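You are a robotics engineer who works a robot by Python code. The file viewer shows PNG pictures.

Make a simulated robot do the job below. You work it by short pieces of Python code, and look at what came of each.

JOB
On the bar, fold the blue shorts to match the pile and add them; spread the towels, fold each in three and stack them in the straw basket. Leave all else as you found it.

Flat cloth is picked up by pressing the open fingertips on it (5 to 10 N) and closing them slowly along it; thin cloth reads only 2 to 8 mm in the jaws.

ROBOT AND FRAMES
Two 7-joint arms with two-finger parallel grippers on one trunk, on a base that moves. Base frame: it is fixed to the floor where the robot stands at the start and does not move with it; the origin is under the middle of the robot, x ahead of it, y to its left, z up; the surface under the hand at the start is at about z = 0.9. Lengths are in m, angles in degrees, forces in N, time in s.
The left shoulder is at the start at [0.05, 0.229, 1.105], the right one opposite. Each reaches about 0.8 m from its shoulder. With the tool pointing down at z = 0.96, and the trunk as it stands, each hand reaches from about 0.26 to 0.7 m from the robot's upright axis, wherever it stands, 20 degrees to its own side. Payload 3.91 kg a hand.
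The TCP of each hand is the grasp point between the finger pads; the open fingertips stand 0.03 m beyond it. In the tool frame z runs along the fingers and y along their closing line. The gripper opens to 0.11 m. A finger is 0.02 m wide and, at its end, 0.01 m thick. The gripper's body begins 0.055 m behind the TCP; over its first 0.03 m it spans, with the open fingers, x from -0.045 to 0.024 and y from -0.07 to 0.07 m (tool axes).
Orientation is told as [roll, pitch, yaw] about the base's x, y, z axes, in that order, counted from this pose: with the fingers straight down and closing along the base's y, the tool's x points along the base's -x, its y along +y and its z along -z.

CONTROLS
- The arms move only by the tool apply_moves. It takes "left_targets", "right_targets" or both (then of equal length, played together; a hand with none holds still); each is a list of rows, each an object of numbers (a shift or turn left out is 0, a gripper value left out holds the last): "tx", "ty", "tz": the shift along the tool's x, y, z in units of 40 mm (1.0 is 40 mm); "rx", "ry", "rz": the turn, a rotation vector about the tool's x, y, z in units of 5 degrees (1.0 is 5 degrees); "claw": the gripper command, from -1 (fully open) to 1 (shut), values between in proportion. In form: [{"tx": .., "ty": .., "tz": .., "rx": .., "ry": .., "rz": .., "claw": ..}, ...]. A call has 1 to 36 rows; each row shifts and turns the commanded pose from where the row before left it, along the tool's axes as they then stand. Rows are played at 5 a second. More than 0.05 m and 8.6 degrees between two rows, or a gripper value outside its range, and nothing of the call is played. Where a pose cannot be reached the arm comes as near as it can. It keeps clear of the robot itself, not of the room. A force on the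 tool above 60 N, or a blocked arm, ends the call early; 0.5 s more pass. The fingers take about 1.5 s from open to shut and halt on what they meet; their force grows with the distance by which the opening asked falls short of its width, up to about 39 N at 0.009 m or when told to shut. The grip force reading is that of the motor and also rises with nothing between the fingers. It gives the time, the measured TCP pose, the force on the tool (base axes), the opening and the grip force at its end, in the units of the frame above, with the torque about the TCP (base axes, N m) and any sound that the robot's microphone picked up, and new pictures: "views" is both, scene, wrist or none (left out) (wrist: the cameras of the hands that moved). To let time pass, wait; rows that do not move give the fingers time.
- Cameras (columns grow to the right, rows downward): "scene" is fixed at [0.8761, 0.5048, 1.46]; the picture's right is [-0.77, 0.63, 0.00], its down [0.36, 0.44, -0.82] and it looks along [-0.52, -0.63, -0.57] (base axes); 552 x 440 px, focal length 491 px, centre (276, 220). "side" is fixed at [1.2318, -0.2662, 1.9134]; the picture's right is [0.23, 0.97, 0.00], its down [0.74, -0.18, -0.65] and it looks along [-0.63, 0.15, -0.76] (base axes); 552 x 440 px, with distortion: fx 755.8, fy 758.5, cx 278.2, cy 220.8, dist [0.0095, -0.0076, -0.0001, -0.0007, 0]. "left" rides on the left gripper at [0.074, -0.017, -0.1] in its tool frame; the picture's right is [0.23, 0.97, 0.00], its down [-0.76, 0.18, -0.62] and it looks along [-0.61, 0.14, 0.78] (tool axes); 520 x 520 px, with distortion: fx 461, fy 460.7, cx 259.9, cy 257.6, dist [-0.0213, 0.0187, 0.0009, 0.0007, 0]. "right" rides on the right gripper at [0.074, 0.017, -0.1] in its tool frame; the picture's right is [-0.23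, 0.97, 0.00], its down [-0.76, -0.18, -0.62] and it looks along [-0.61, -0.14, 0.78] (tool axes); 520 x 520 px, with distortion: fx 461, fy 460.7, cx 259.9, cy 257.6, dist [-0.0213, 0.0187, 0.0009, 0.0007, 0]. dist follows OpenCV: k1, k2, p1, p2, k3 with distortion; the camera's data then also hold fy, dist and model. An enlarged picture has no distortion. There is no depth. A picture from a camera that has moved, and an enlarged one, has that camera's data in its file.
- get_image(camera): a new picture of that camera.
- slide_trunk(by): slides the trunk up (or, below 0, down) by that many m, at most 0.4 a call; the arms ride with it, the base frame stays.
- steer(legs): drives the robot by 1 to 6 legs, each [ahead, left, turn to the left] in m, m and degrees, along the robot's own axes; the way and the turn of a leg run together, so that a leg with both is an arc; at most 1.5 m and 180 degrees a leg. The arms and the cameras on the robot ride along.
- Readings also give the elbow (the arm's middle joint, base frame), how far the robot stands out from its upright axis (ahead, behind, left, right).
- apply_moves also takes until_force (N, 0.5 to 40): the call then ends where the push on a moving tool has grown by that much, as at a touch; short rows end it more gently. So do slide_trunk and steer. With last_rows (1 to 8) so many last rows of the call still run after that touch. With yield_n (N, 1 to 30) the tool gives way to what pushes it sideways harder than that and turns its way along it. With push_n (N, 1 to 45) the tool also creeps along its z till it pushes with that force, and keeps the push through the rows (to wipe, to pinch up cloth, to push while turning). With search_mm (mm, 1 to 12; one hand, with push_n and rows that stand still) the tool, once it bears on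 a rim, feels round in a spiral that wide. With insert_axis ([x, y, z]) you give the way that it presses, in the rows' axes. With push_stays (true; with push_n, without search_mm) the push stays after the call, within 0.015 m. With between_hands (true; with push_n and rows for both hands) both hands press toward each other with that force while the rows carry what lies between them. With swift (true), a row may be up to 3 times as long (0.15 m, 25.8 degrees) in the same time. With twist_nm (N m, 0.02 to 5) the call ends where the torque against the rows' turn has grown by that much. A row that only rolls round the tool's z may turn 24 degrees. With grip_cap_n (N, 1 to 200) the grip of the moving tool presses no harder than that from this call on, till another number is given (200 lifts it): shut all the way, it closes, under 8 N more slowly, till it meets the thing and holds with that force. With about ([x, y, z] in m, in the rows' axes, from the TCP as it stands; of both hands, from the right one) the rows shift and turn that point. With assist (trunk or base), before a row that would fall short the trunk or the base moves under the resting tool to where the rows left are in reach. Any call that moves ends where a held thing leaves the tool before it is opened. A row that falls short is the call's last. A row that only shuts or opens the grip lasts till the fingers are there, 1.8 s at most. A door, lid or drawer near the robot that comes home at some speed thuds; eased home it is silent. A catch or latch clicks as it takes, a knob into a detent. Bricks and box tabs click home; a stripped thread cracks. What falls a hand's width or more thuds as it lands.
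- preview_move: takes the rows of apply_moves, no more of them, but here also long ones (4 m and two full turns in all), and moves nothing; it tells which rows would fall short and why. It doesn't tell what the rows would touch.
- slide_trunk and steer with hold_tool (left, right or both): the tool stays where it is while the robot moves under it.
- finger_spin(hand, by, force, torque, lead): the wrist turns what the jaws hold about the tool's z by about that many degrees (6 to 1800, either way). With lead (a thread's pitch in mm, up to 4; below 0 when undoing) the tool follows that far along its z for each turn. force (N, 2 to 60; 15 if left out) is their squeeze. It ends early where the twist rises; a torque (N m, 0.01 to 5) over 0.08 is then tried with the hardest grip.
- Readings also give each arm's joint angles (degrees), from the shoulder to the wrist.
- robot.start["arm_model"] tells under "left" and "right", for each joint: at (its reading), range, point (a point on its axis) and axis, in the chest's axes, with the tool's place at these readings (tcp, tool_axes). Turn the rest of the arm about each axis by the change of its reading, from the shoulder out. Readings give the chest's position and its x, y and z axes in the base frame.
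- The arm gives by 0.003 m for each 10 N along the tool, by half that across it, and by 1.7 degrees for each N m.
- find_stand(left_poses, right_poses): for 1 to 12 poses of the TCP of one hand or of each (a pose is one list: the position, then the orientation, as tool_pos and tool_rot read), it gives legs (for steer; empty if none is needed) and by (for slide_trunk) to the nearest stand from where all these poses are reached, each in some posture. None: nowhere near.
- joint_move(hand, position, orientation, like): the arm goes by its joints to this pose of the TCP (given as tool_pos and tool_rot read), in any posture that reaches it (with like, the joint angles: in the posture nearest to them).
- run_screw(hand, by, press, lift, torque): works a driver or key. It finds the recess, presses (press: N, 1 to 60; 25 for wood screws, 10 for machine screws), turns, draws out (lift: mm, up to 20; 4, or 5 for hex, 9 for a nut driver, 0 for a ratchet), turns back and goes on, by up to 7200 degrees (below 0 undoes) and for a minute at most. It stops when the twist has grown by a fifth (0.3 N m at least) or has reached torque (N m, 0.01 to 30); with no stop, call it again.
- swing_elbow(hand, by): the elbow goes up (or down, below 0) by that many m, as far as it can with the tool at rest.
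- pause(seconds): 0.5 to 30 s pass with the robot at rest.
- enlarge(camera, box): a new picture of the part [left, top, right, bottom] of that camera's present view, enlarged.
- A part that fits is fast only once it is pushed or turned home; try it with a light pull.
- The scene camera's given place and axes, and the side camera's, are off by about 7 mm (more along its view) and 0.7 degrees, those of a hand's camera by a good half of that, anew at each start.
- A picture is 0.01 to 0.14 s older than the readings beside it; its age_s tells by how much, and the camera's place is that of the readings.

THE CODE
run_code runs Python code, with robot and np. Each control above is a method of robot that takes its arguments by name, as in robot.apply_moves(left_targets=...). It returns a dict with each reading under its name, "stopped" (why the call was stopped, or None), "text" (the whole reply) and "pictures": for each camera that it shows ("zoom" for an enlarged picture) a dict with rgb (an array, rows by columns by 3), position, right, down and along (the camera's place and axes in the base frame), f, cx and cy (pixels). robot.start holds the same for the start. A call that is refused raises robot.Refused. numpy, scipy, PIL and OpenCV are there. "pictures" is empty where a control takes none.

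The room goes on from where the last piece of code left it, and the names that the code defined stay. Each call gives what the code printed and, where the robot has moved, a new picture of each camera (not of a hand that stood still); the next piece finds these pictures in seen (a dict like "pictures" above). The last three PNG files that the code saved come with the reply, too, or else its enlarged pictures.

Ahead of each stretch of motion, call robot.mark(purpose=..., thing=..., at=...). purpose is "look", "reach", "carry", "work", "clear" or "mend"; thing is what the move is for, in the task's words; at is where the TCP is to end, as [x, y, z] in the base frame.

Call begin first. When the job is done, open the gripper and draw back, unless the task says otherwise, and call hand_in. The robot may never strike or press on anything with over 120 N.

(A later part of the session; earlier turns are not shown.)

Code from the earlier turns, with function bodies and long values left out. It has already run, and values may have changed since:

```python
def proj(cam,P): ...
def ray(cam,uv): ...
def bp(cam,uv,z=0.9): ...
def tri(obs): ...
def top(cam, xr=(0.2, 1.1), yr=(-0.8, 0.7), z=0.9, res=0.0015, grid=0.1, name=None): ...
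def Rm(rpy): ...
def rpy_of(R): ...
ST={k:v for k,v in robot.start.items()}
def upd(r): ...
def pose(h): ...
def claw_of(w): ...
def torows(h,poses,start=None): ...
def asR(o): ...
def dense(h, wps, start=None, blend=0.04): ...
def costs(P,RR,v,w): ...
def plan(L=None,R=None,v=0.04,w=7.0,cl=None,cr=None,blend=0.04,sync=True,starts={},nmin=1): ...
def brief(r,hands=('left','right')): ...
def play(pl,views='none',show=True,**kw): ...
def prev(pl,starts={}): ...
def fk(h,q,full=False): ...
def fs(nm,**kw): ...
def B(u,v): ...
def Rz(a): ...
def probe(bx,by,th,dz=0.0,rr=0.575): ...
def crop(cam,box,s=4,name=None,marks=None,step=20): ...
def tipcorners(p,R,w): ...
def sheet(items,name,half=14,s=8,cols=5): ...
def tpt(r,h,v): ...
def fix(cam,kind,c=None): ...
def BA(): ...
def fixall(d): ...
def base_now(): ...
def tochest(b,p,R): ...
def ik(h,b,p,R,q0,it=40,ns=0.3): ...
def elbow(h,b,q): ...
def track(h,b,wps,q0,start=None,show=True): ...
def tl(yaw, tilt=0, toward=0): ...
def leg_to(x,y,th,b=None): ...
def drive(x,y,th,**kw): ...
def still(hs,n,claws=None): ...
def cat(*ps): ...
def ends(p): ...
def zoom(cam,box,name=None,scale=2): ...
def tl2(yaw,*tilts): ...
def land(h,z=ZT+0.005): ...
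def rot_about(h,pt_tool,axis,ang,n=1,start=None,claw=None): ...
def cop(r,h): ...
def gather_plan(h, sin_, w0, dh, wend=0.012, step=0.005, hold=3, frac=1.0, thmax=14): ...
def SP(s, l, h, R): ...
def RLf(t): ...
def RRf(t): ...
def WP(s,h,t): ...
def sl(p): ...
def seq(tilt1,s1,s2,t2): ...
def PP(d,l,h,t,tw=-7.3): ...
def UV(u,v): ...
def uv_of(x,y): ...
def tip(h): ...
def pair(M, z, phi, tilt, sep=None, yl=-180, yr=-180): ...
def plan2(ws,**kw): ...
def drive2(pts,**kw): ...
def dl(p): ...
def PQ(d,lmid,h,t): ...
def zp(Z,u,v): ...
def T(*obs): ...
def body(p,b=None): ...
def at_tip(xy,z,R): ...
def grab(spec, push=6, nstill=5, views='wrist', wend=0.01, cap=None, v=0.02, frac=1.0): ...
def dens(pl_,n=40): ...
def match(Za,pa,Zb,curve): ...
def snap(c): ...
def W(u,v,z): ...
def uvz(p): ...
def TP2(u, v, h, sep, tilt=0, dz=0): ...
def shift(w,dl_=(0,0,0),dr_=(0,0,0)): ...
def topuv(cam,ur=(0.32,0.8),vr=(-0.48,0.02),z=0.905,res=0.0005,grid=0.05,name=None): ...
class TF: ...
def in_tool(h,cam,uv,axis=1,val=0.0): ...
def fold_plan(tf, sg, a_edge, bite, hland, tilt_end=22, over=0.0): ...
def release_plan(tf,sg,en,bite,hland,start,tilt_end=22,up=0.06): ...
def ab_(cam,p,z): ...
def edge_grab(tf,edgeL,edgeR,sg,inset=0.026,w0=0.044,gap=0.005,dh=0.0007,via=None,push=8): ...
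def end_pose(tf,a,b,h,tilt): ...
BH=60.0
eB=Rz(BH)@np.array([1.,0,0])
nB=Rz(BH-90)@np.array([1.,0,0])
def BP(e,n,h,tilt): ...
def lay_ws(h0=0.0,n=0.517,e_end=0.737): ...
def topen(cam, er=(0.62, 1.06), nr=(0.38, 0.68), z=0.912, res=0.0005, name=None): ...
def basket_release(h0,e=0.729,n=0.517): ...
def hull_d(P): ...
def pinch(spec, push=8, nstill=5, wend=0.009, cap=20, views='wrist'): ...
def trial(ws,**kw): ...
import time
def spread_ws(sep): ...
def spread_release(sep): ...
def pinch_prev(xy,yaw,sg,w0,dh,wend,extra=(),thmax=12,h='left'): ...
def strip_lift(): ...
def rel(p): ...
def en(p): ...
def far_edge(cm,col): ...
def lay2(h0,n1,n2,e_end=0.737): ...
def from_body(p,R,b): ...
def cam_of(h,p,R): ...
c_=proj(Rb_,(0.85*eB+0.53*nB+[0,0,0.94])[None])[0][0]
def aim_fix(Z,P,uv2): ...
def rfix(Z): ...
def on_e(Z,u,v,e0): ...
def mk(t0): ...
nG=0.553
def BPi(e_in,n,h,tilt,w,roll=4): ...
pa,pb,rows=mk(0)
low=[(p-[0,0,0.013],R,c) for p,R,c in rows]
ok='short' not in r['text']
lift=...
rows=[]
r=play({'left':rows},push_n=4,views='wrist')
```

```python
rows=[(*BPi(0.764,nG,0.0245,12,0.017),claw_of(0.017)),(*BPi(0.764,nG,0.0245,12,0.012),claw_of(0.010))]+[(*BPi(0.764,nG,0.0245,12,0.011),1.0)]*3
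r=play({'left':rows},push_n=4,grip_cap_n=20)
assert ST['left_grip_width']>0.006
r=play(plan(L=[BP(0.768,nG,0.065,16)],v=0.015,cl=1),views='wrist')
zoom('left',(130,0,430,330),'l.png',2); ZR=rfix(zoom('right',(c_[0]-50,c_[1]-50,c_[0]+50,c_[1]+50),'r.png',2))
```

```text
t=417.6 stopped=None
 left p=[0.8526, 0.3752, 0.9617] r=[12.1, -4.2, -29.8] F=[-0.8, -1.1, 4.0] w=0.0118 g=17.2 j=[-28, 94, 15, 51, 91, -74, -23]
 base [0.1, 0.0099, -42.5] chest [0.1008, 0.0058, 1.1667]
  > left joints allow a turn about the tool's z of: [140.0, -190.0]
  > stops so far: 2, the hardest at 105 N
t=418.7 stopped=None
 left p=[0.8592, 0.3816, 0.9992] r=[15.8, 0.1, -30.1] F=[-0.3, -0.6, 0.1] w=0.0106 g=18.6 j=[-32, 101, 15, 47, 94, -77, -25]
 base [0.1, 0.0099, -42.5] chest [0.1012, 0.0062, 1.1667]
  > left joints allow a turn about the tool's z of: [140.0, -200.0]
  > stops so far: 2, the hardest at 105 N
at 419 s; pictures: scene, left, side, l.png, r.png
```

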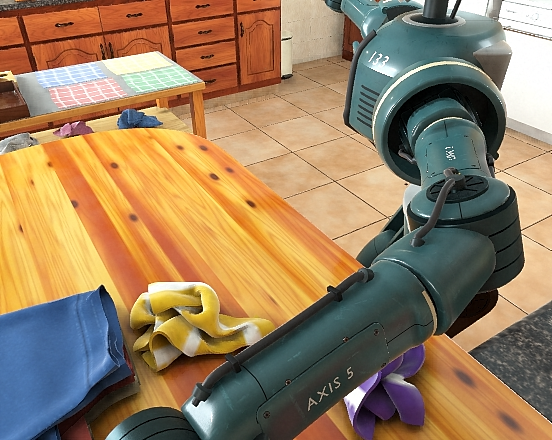

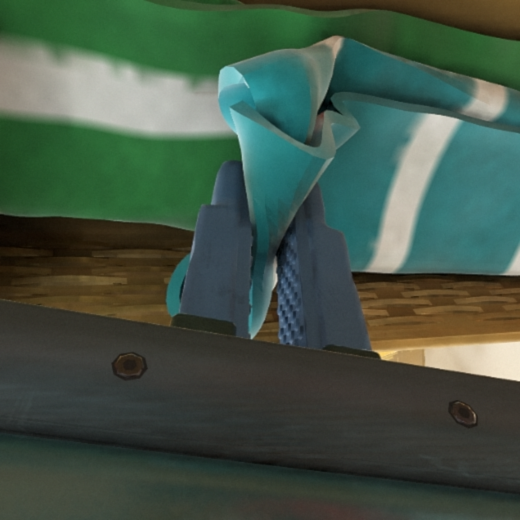

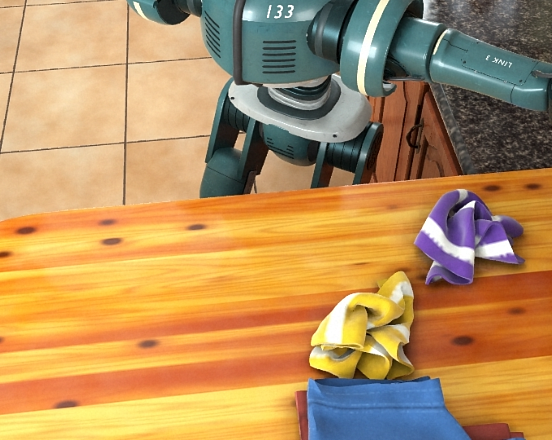

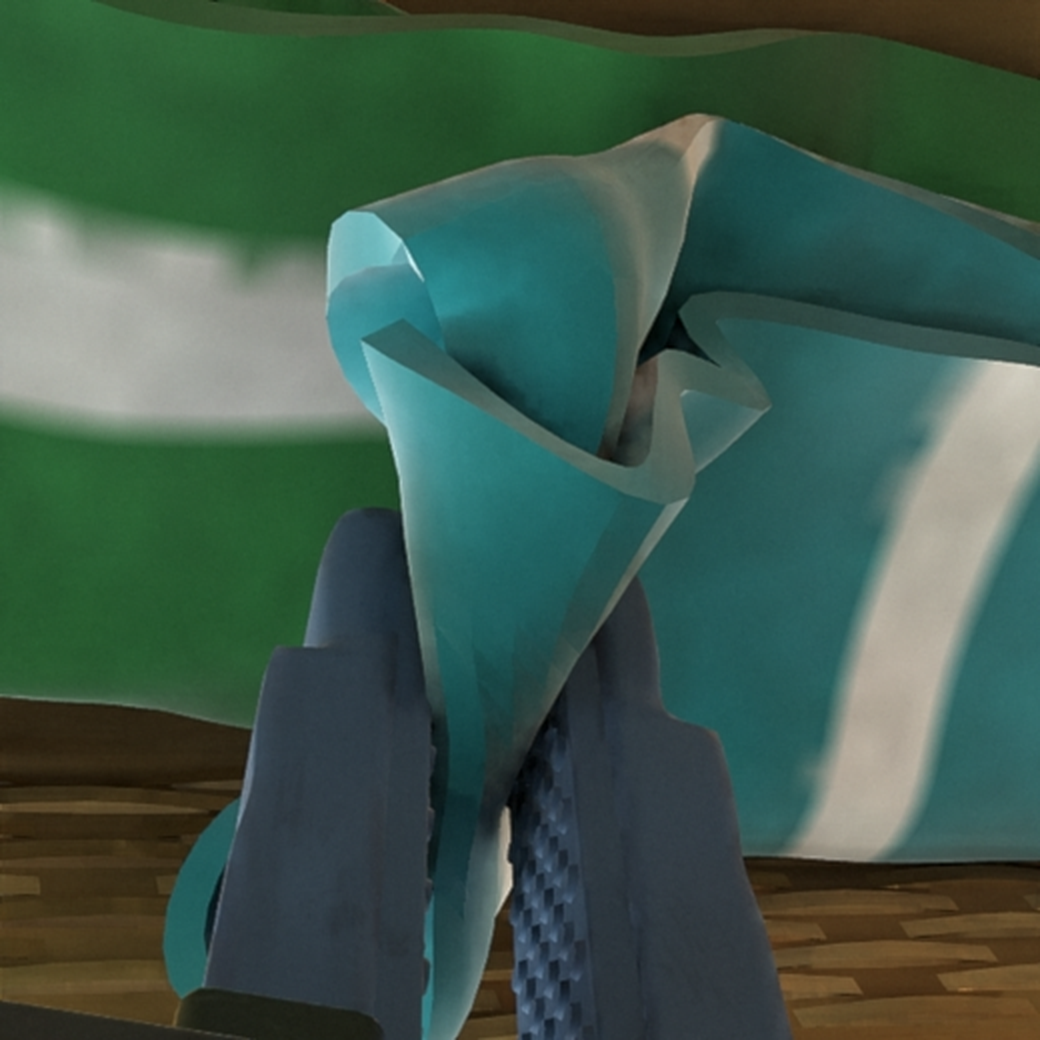

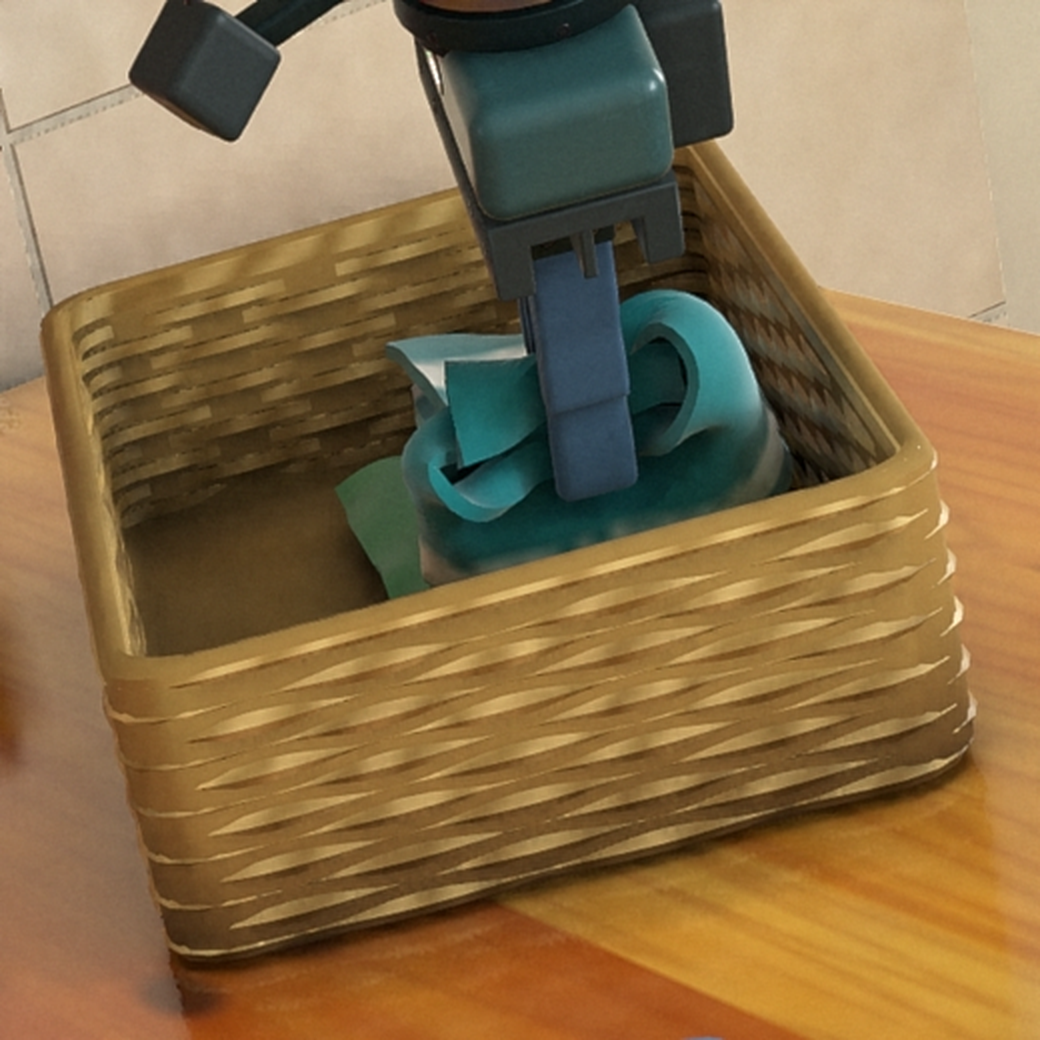

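```python
lift=[BP(0.81,nG,0.125,30),BP(0.85,nG,0.175,42),BP(0.90,0.55,0.245,55),BP(0.908,0.54,0.28,58),BP(0.908,0.525,0.30,58)]
pl=plan(L=lift,v=0.02,w=5,cl=1,blend=0.02); r=prev(pl); assert 'short' not in r['text']
r=play(pl,views='wrist')
time.sleep(1.0)
BOX=(c_[0]-50,c_[1]-85,c_[0]+50,c_[1]+15); print(BOX)
ZR=rfix(zoom('right',(c_[0]-55,c_[1]-92,c_[0]+55,c_[1]+18),'r.png',2)); Lc=snap('left'); crop(Lc,(0,0,400,330),2,'l.png')
print(en(tip('left')))
```

```text
15 rows: every row is in reach
t=422.2 stopped=None
 left p=[0.8956, 0.5025, 1.224] r=[58.1, -0.1, -30.1] F=[-0.2, -0.9, 0.2] w=0.0099 g=18.4 j=[-13, 111, 3, 39, 62, -67, -27]
 base [0.1, 0.0099, -42.5] chest [0.1013, 0.0062, 1.1667]
  > left joints allow a turn about the tool's z of: [140.0, -200.0]
  > stops so far: 2, the hardest at 105 N
(np.float64(252.70004438259878), np.float64(19.410657392300493), np.float64(352.7000443825988), np.float64(119.4106573923005))
[0.9084 0.5244 1.2081]
at 424 s; pictures: scene, left, side, r.png, l.png
```

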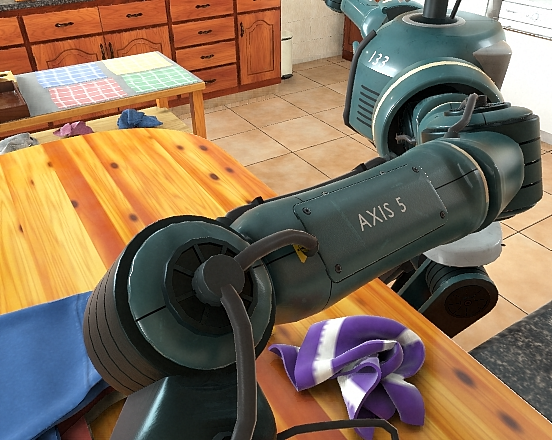

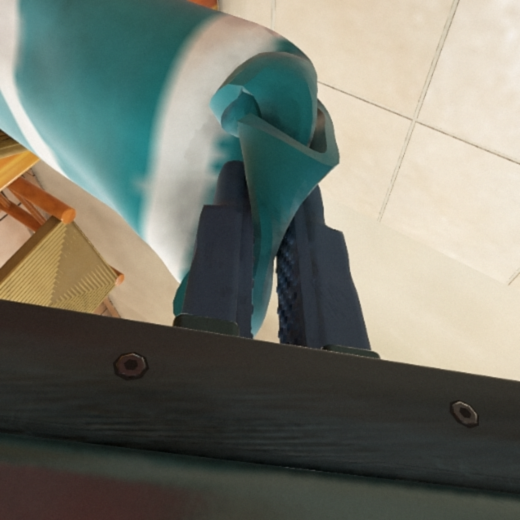

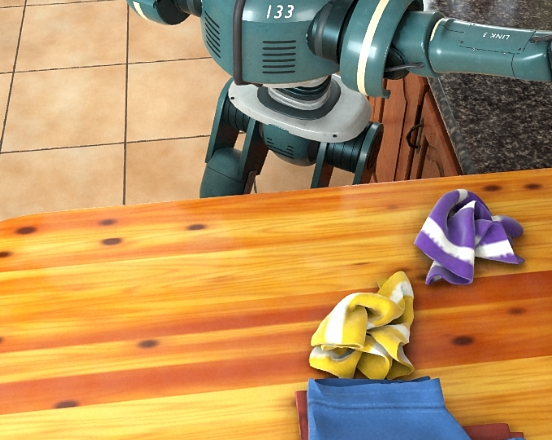

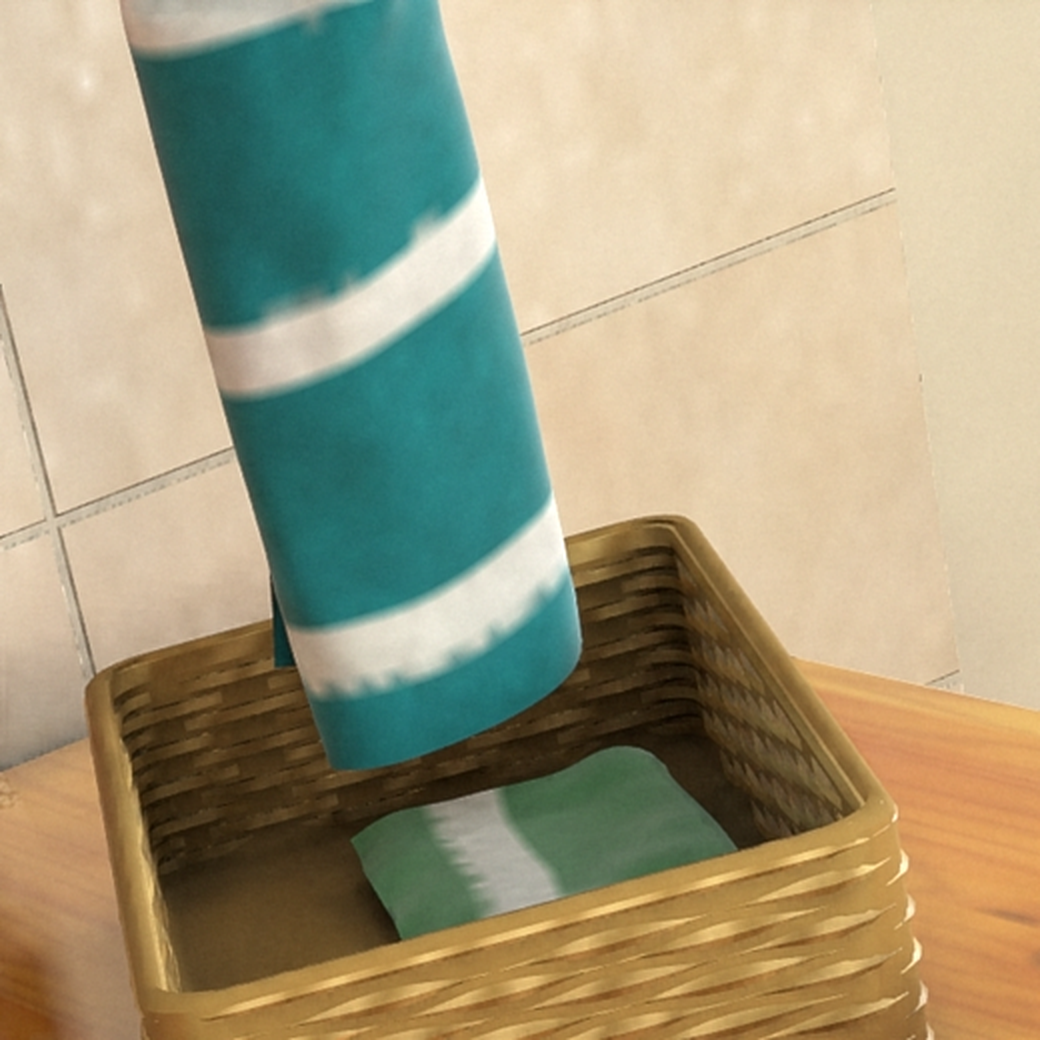

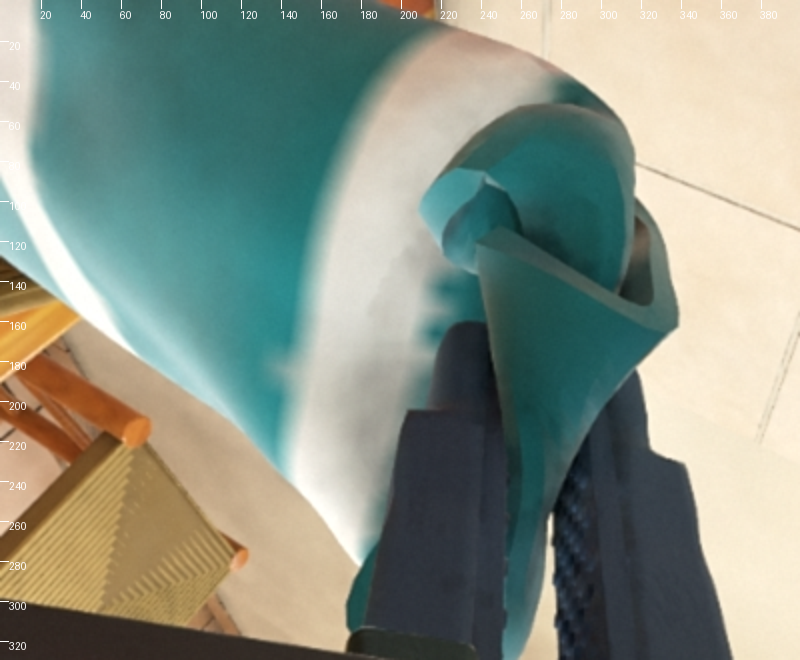

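```python
p,e=T((Lc,(66,173)),zp(ZR,484,182)); print('st2 far',en(p),e)
p,e=T((Lc,(145,238)),zp(ZR,440,-40)); print('st1 far',en(p),e)
for e0 in (0.945,0.965):
    print(e0,'bottom L',on_e(ZR,333,768,e0),'bottom R',on_e(ZR,582,655,e0),'st2 L',on_e(ZR,215,360,e0-0.012),'st2 R',on_e(ZR,492,215,e0-0.012))
def on_z(Z,u,v,z): return en(bp(Z,(u/2,v/2),z))
print('green far L',on_z(ZR,351,835,0.9202),on_e(ZR,351,835,0.963),'R',on_e(ZR,665,770,0.963),'Rnear',on_e(ZR,738,850,0.87),'Lnear',on_e(ZR,398,938,0.87))
print('rim far R',on_e(ZR,672,527,1.0258),'near R',on_e(ZR,865,800,0.667))
```

```text
st2 far [0.9094 0.5683 1.1133] 4.3
st1 far [0.8976 0.565  1.1731] 5.9
0.945 bottom L [0.945  0.4954 0.9511] bottom R [0.945  0.581  0.9659] st2 L [0.933  0.4842 1.0831] st2 R [0.933  0.5749 1.1024]
0.965 bottom L [0.965  0.4964 0.9454] bottom R [0.965  0.5832 0.9604] st2 L [0.953  0.4851 1.0792] st2 R [0.953  0.577  1.0987]
green far L [0.9728 0.4983 0.9202] [0.963  0.4977 0.9231] R [0.963  0.6037 0.9178] Rnear [0.87   0.6105 0.916 ] Lnear [0.87   0.5008 0.9159]
rim far R [1.0258 0.6267 0.977 ] near R [0.667  0.6173 0.9867]
at 424 s; pictures: none, as the robot has not moved
```

```python
p,e=T((Lc,(141,185)),zp(ZR,318,24)); print('spike',en(p),e)
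def curve_hit(camA,px,Z,poly):
    poly=np.array(poly,float); s=np.linspace(0,len(poly)-1,200); P=np.stack([np.interp(s,np.arange(len(poly)),poly[:,k]) for k in(0,1)],-1)
    best=min(((T((camA,px),zp(Z,*q))[1],i) for i,q in enumerate(P))); q=P[best[1]]; return en(T((camA,px),zp(Z,*q))[0]),best[0],np.round(q)
st2=[(205,330),(250,328),(300,312),(360,283),(420,235),(484,180)]
for px in ((20,10),(19,45),(17,80),(30,118),(45,145)): print(px,curve_hit(Lc,px,ZR,st2))
st1=[(135,55),(180,55),(250,38),(318,15),(380,0)]
for px in ((190,35),(170,75),(156,125)): print(px,curve_hit(Lc,px,ZR,st1))
```

```text
spike [0.8872 0.5309 1.1722] 0.8
(20, 10) (array([0.9035, 0.5015, 1.0952]), np.float64(0.1), array([270., 321.]))
(19, 45) (array([0.901 , 0.5132, 1.0966]), np.float64(0.1), array([308., 308.]))
(17, 80) (array([0.8968, 0.5248, 1.0995]), np.float64(0.1), array([346., 290.]))
(30, 118) (array([0.8978, 0.5387, 1.1041]), np.float64(0.1), array([388., 261.]))
(45, 145) (array([0.901 , 0.5498, 1.1081]), np.float64(0.1), array([421., 234.]))
(190, 35) (array([0.9033, 0.4856, 1.1724]), np.float64(0.0), array([161.,  55.]))
(170, 75) (array([0.897 , 0.4969, 1.1718]), np.float64(0.0), array([201.,  50.]))
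(156, 125) (array([0.8925, 0.5116, 1.1721]), np.float64(0.1), array([252.,  37.]))
at 424 s; pictures: none, as the robot has not moved
```

```python
def lay3(hb,n1,n2,e_end,L=0.245):
    # hb: height of the stack's top over the basket floor; e_end: fingertips' last place
    prof=[(L+0.03,L-0.02,63),(L+0.005,L-0.028,61),(L-0.015,L-0.062,54),(0.19,0.122,41),(0.15,0.082,30),(0.10,0.041,18),(0.05,0.012,9),(0.02,0.001,5)]
    ns=[n1,n1,n1]+list(np.linspace(n1,n2,6)[1:])
    return [BP(e_end+d,n_,hb+H,t) for (H,d,t),n_ in zip(prof,ns)]
ws=lay3(0.013,0.536,0.545,0.727)
pl=plan(L=ws,v=0.016,w=4.5,cl=1,blend=0.015); r=prev(pl); assert 'short' not in r['text']
robot.mark(purpose='mend',thing='teal towel, square on the stack',at=ws[-1][0].tolist())
print([np.round(en(p+R[:,2]*0.03),3).tolist() for p,R,_ in pl['left']])
k=min(range(len(pl['left'])),key=lambda i:abs((pl['left'][i][0]+pl['left'][i][1][:,2]*0.03)[2]-(0.908+0.013+0.17))); print(k)
r=play({'left':pl['left'][:k+1]})
ZR=rfix(zoom('right',(c_[0]-55,c_[1]-75,c_[0]+55,c_[1]+35),'r.png',2)); rest={'left':pl['left'][k+1:]}
```

```text
24 rows: every row is in reach
[[0.916, 0.526, 1.206], [0.931, 0.53, 1.202], [0.945, 0.534, 1.197], [0.948, 0.536, 1.182], [0.938, 0.536, 1.169], [0.924, 0.536, 1.159], [0.909, 0.536, 1.15], [0.894, 0.536, 1.141], [0.88, 0.537, 1.131], [0.866, 0.537, 1.122], [0.851, 0.538, 1.112], [0.838, 0.538, 1.1], [0.826, 0.539, 1.088], [0.813, 0.539, 1.075], [0.802, 0.54, 1.062], [0.791, 0.54, 1.049], [0.78, 0.541, 1.035], [0.769, 0.541, 1.022], [0.76, 0.542, 1.008], [0.752, 0.542, 0.993], [0.744, 0.543, 0.979], [0.736, 0.544, 0.964], [0.731, 0.544, 0.949], [0.728, 0.545, 0.941]]
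12
t=427.6 stopped=None
 left p=[0.8718, 0.43, 1.1117] r=[34.6, 0.1, -30.0] F=[-0.2, -0.7, 0.2] w=0.0096 g=17.6 j=[-9, 103, 6, 50, 70, -81, -24]
 base [0.1, 0.0099, -42.5] chest [0.1012, 0.0063, 1.1668]
  > left joints allow a turn about the tool's z of: [150.0, -200.0]
  > stops so far: 2, the hardest at 105 N
at 428 s; pictures: scene, left, side, r.png
```

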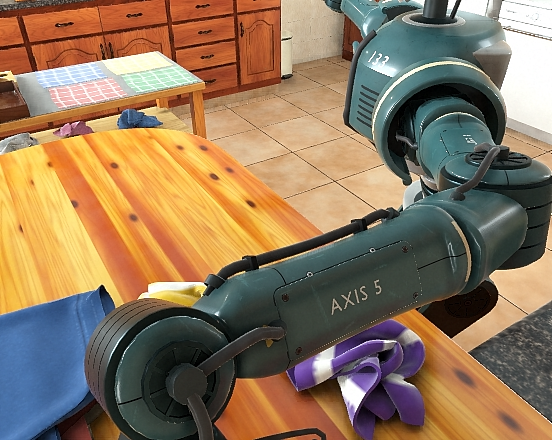

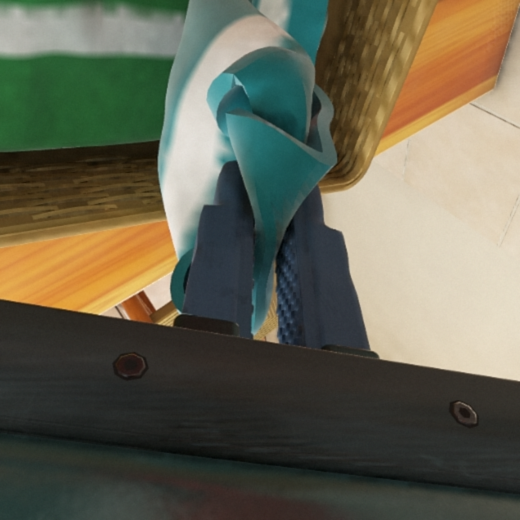

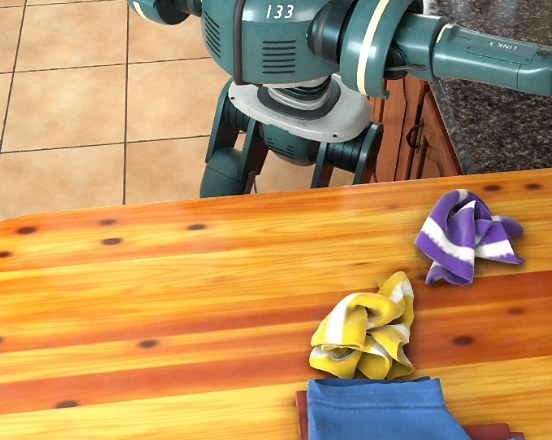

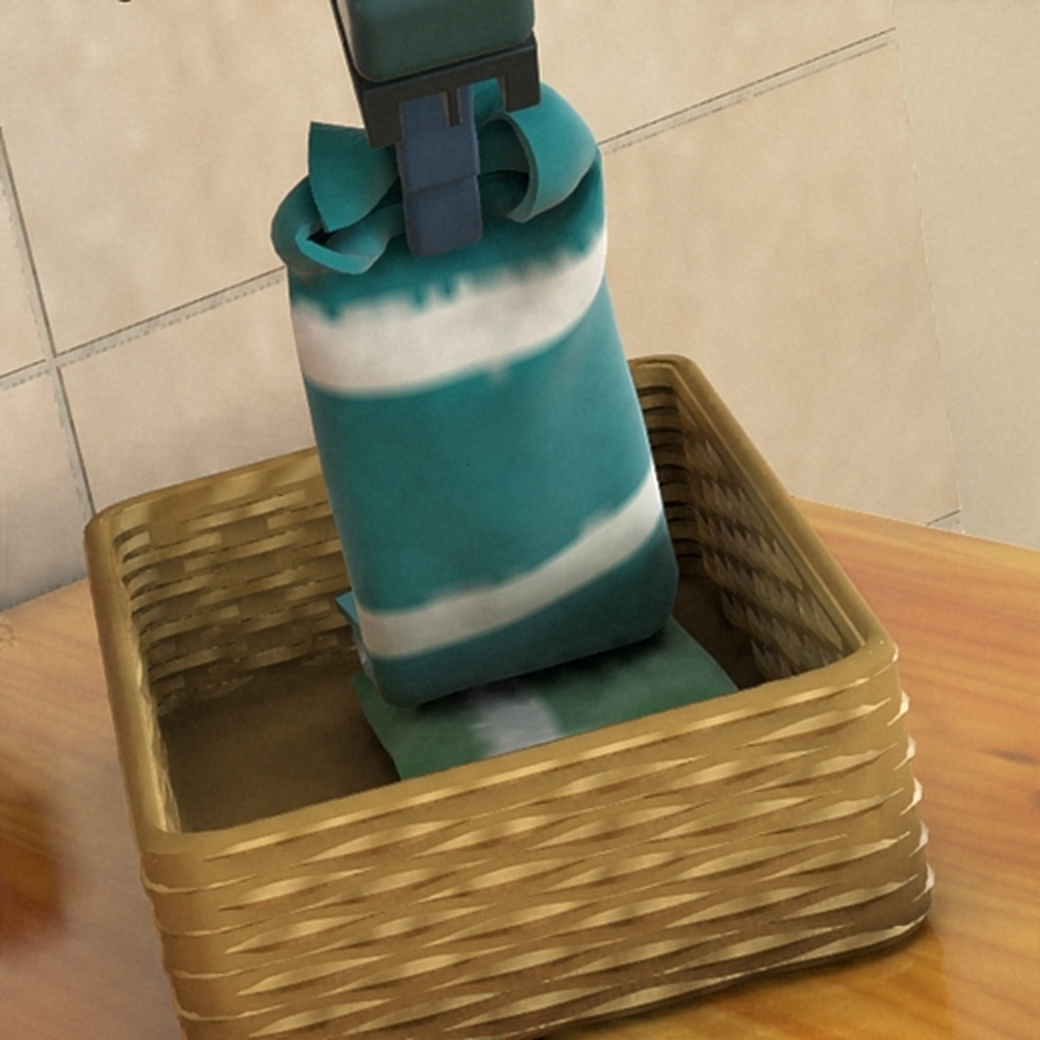

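```python
Lc=snap('left')
print(en(bp(Lc,(327,10),0.948)),en(bp(Lc,(285,15),0.945)),on_z(ZR,336,599,0.9536),on_z(ZR,352,678,0.9202))
r=play(rest,views='wrist')
Lc=snap('left'); topen(Lc,z=0.93,name='t.png'); ZR=rfix(zoom('right',(c_[0]-50,c_[1]-50,c_[0]+50,c_[1]+50),'r.png',2))
```

```text
[0.9646 0.5107 0.948 ] [0.9343 0.5171 0.945 ] [0.9451 0.4969 0.9536] [0.9694 0.4982 0.9202]
t=431.2 stopped=None
 left p=[0.8339, 0.3561, 0.9725] r=[4.9, 0.0, -30.1] F=[0.0, 0.2, 2.1] w=0.0093 g=18.7 j=[-28, 97, 13, 50, 100, -80, -25]
 base [0.1, 0.0099, -42.5] chest [0.1011, 0.0061, 1.1668]
  > left joints allow a turn about the tool's z of: [140.0, -200.0]
  > stops so far: 2, the hardest at 105 N
at 431 s; pictures: scene, left, side, t.png, r.png
```

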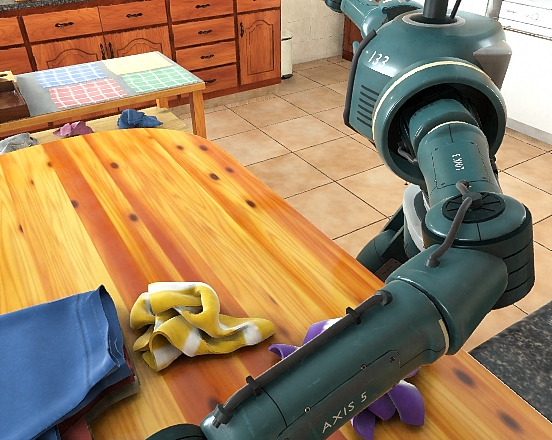

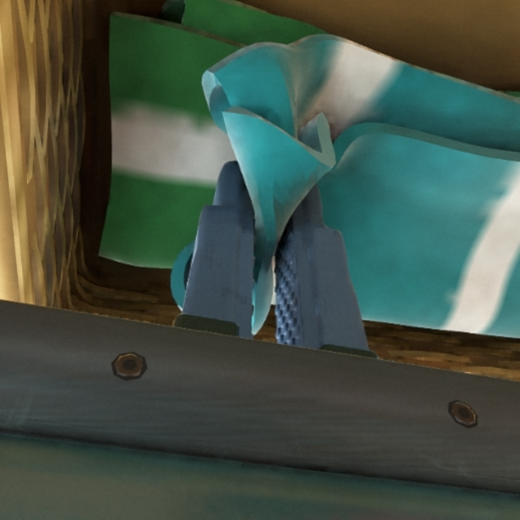

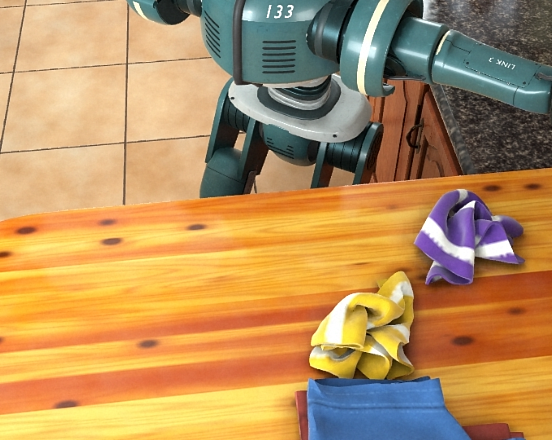

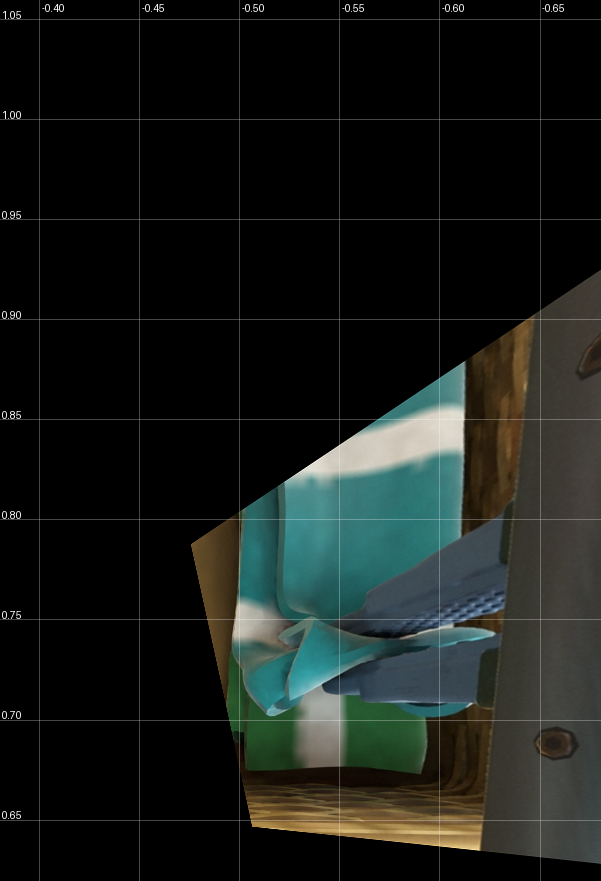

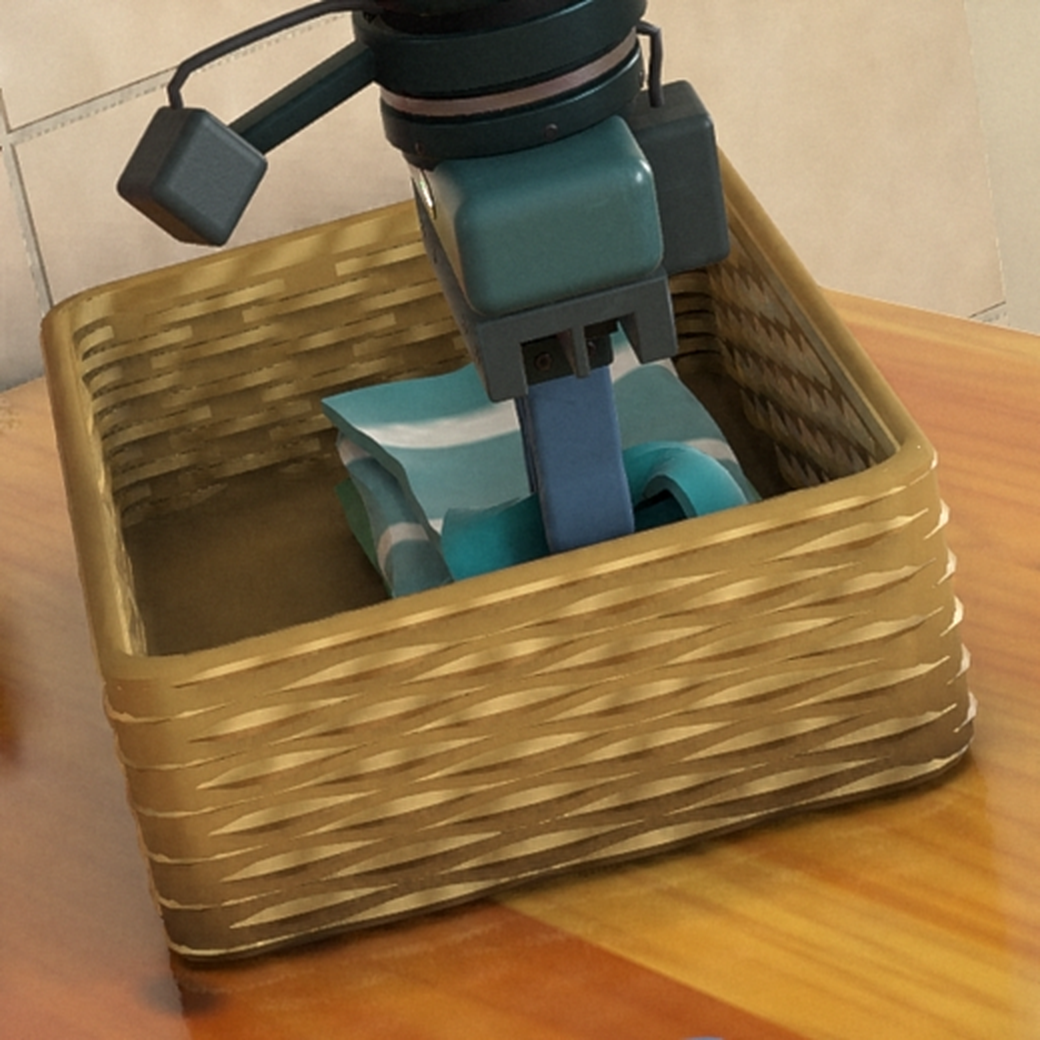

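```python
def basket_rel2(e,n,h,last=None):
    p2=plan(L=[BP(e-0.008,n,h+0.004,2)],cl=claw_of(0.026),nmin=3)
    p3=plan(L=[BP(e-0.019,n,h+0.014,0),BP(e-0.020,n,h+0.065,3),last or BP(0.74,0.50,0.22,22)],v=0.022,blend=0.012,starts=ends(p2))
    return cat(p2,p3)
pl=basket_rel2(0.727,0.545,0.034); r=prev(pl); assert 'short' not in r['text']
robot.mark(purpose='clear',thing='teal towel',at=pl['left'][-1][0].tolist())
r=play(pl,views='wrist')
Lc=snap('left'); topen(Lc,z=0.935,name='t.png'); ZR=rfix(zoom('right',(c_[0]-50,c_[1]-50,c_[0]+50,c_[1]+50),'r.png',2)); zoom('left',(0,0,260,200),'l.png',2)
```

```text
13 rows: every row is in reach
t=434.4 stopped=None
 left p=[0.7974, 0.3809, 1.1555] r=[22.0, -0.3, -30.0] F=[-0.5, -0.7, 0.6] w=0.0262 g=0.0 j=[-23, 88, 61, 68, 49, -115, -28]
 base [0.1, 0.0099, -42.5] chest [0.1013, 0.0062, 1.166]
  > left joints allow a turn about the tool's z of: [140.0, -200.0]
  > stops so far: 2, the hardest at 105 N
at 434 s; pictures: scene, left, side, t.png, r.png, l.png
```

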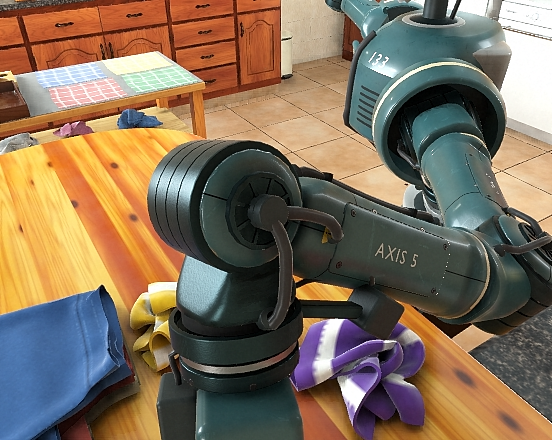

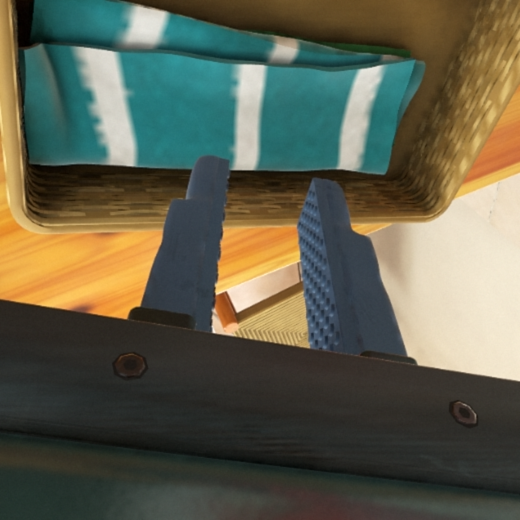

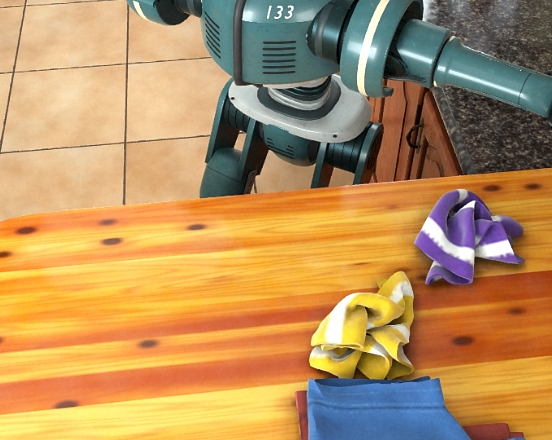

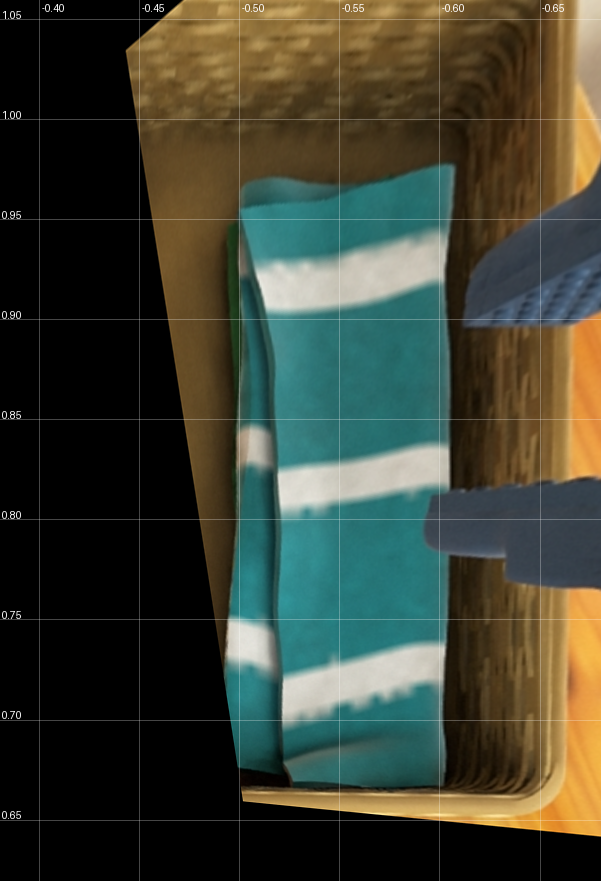

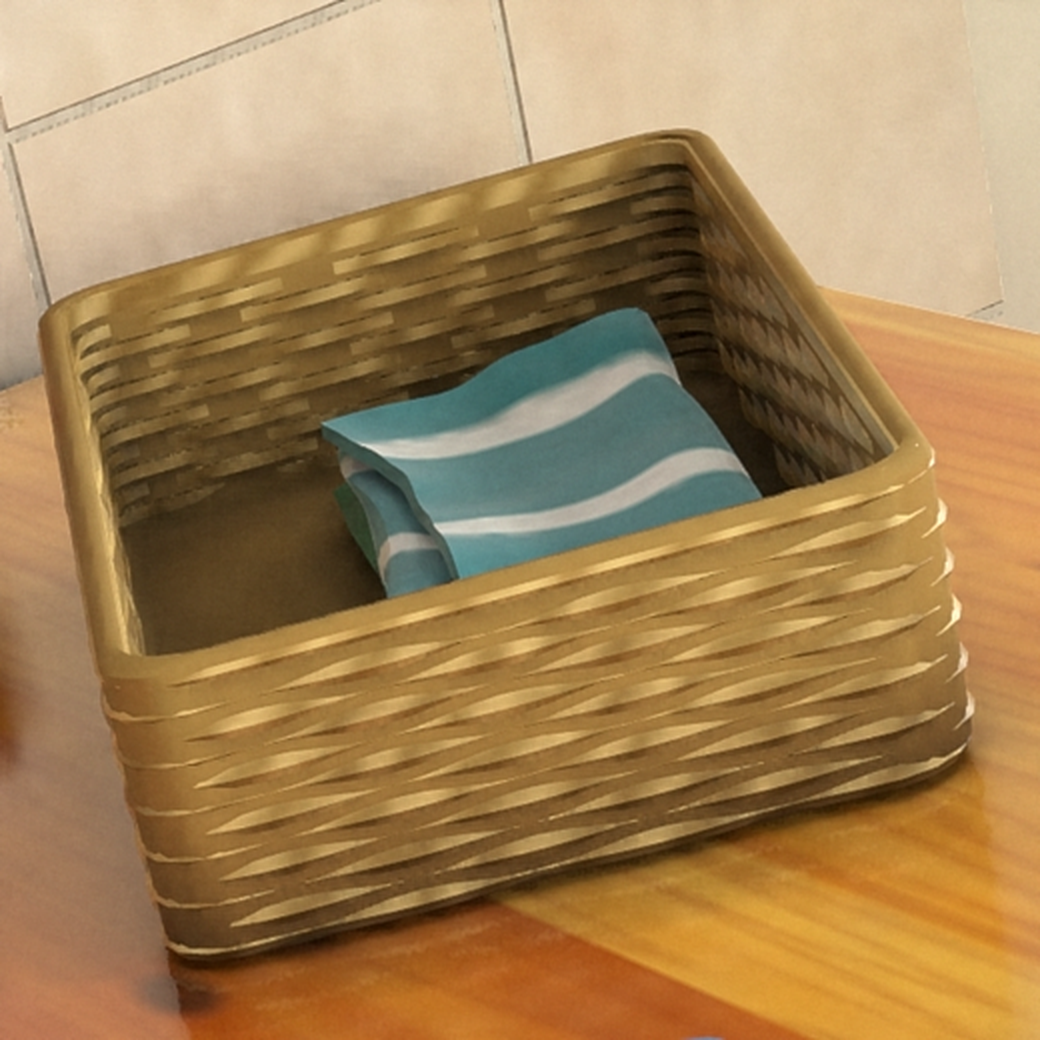

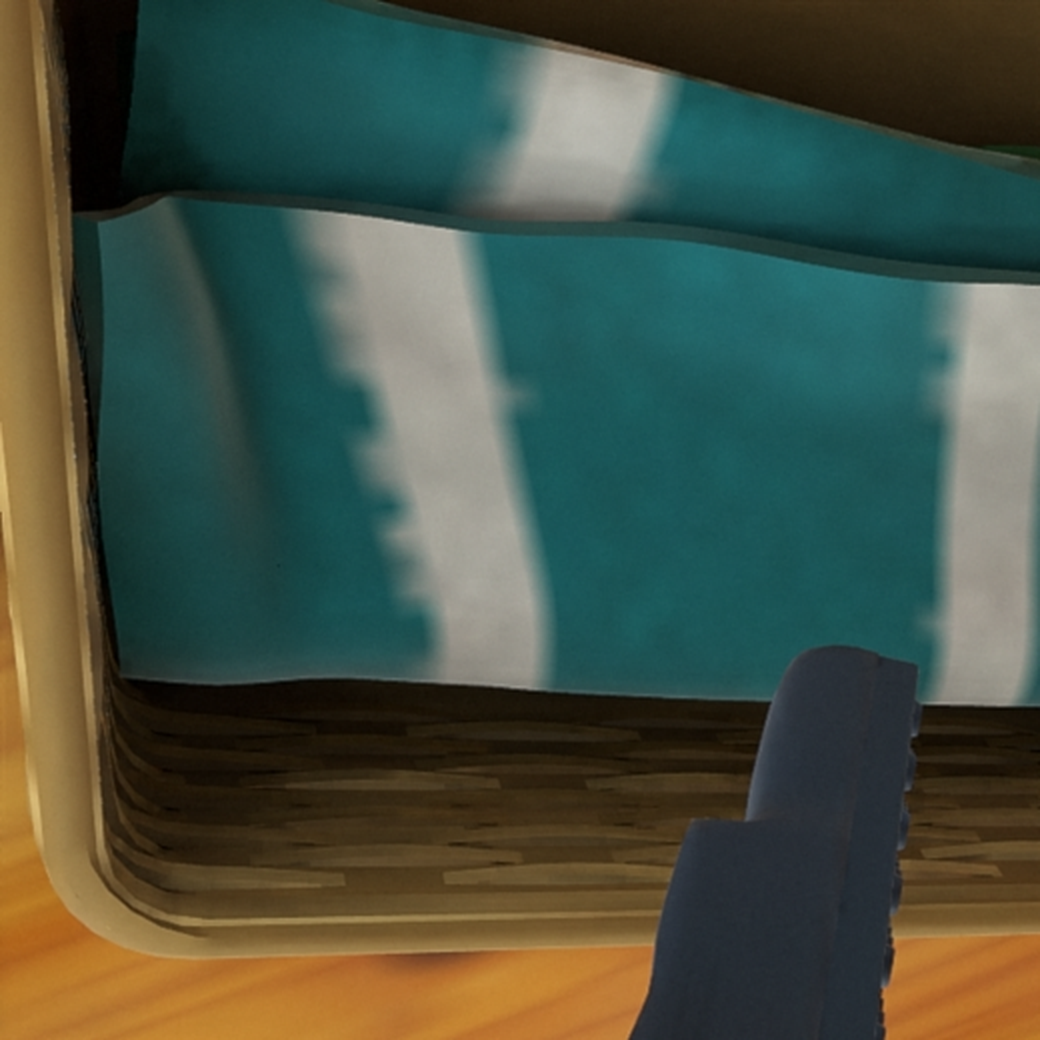

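```python
Zs0=zoom('scene',(255,300,440,440),'s.png',2); Zd0=zoom('side',(400,175,540,295),'d.png',2)
Rn=snap('right'); cp=proj(Rn,np.array([[0.55,0.15,0.93]]))[0][0]; print(cp)
zoom('right',(cp[0]-75,cp[1]-50,cp[0]+25,cp[1]+50),'r.png',2)
```

```text
[272.42643686 182.83253135]
at 434 s; pictures: s.png, d.png, r.png
```

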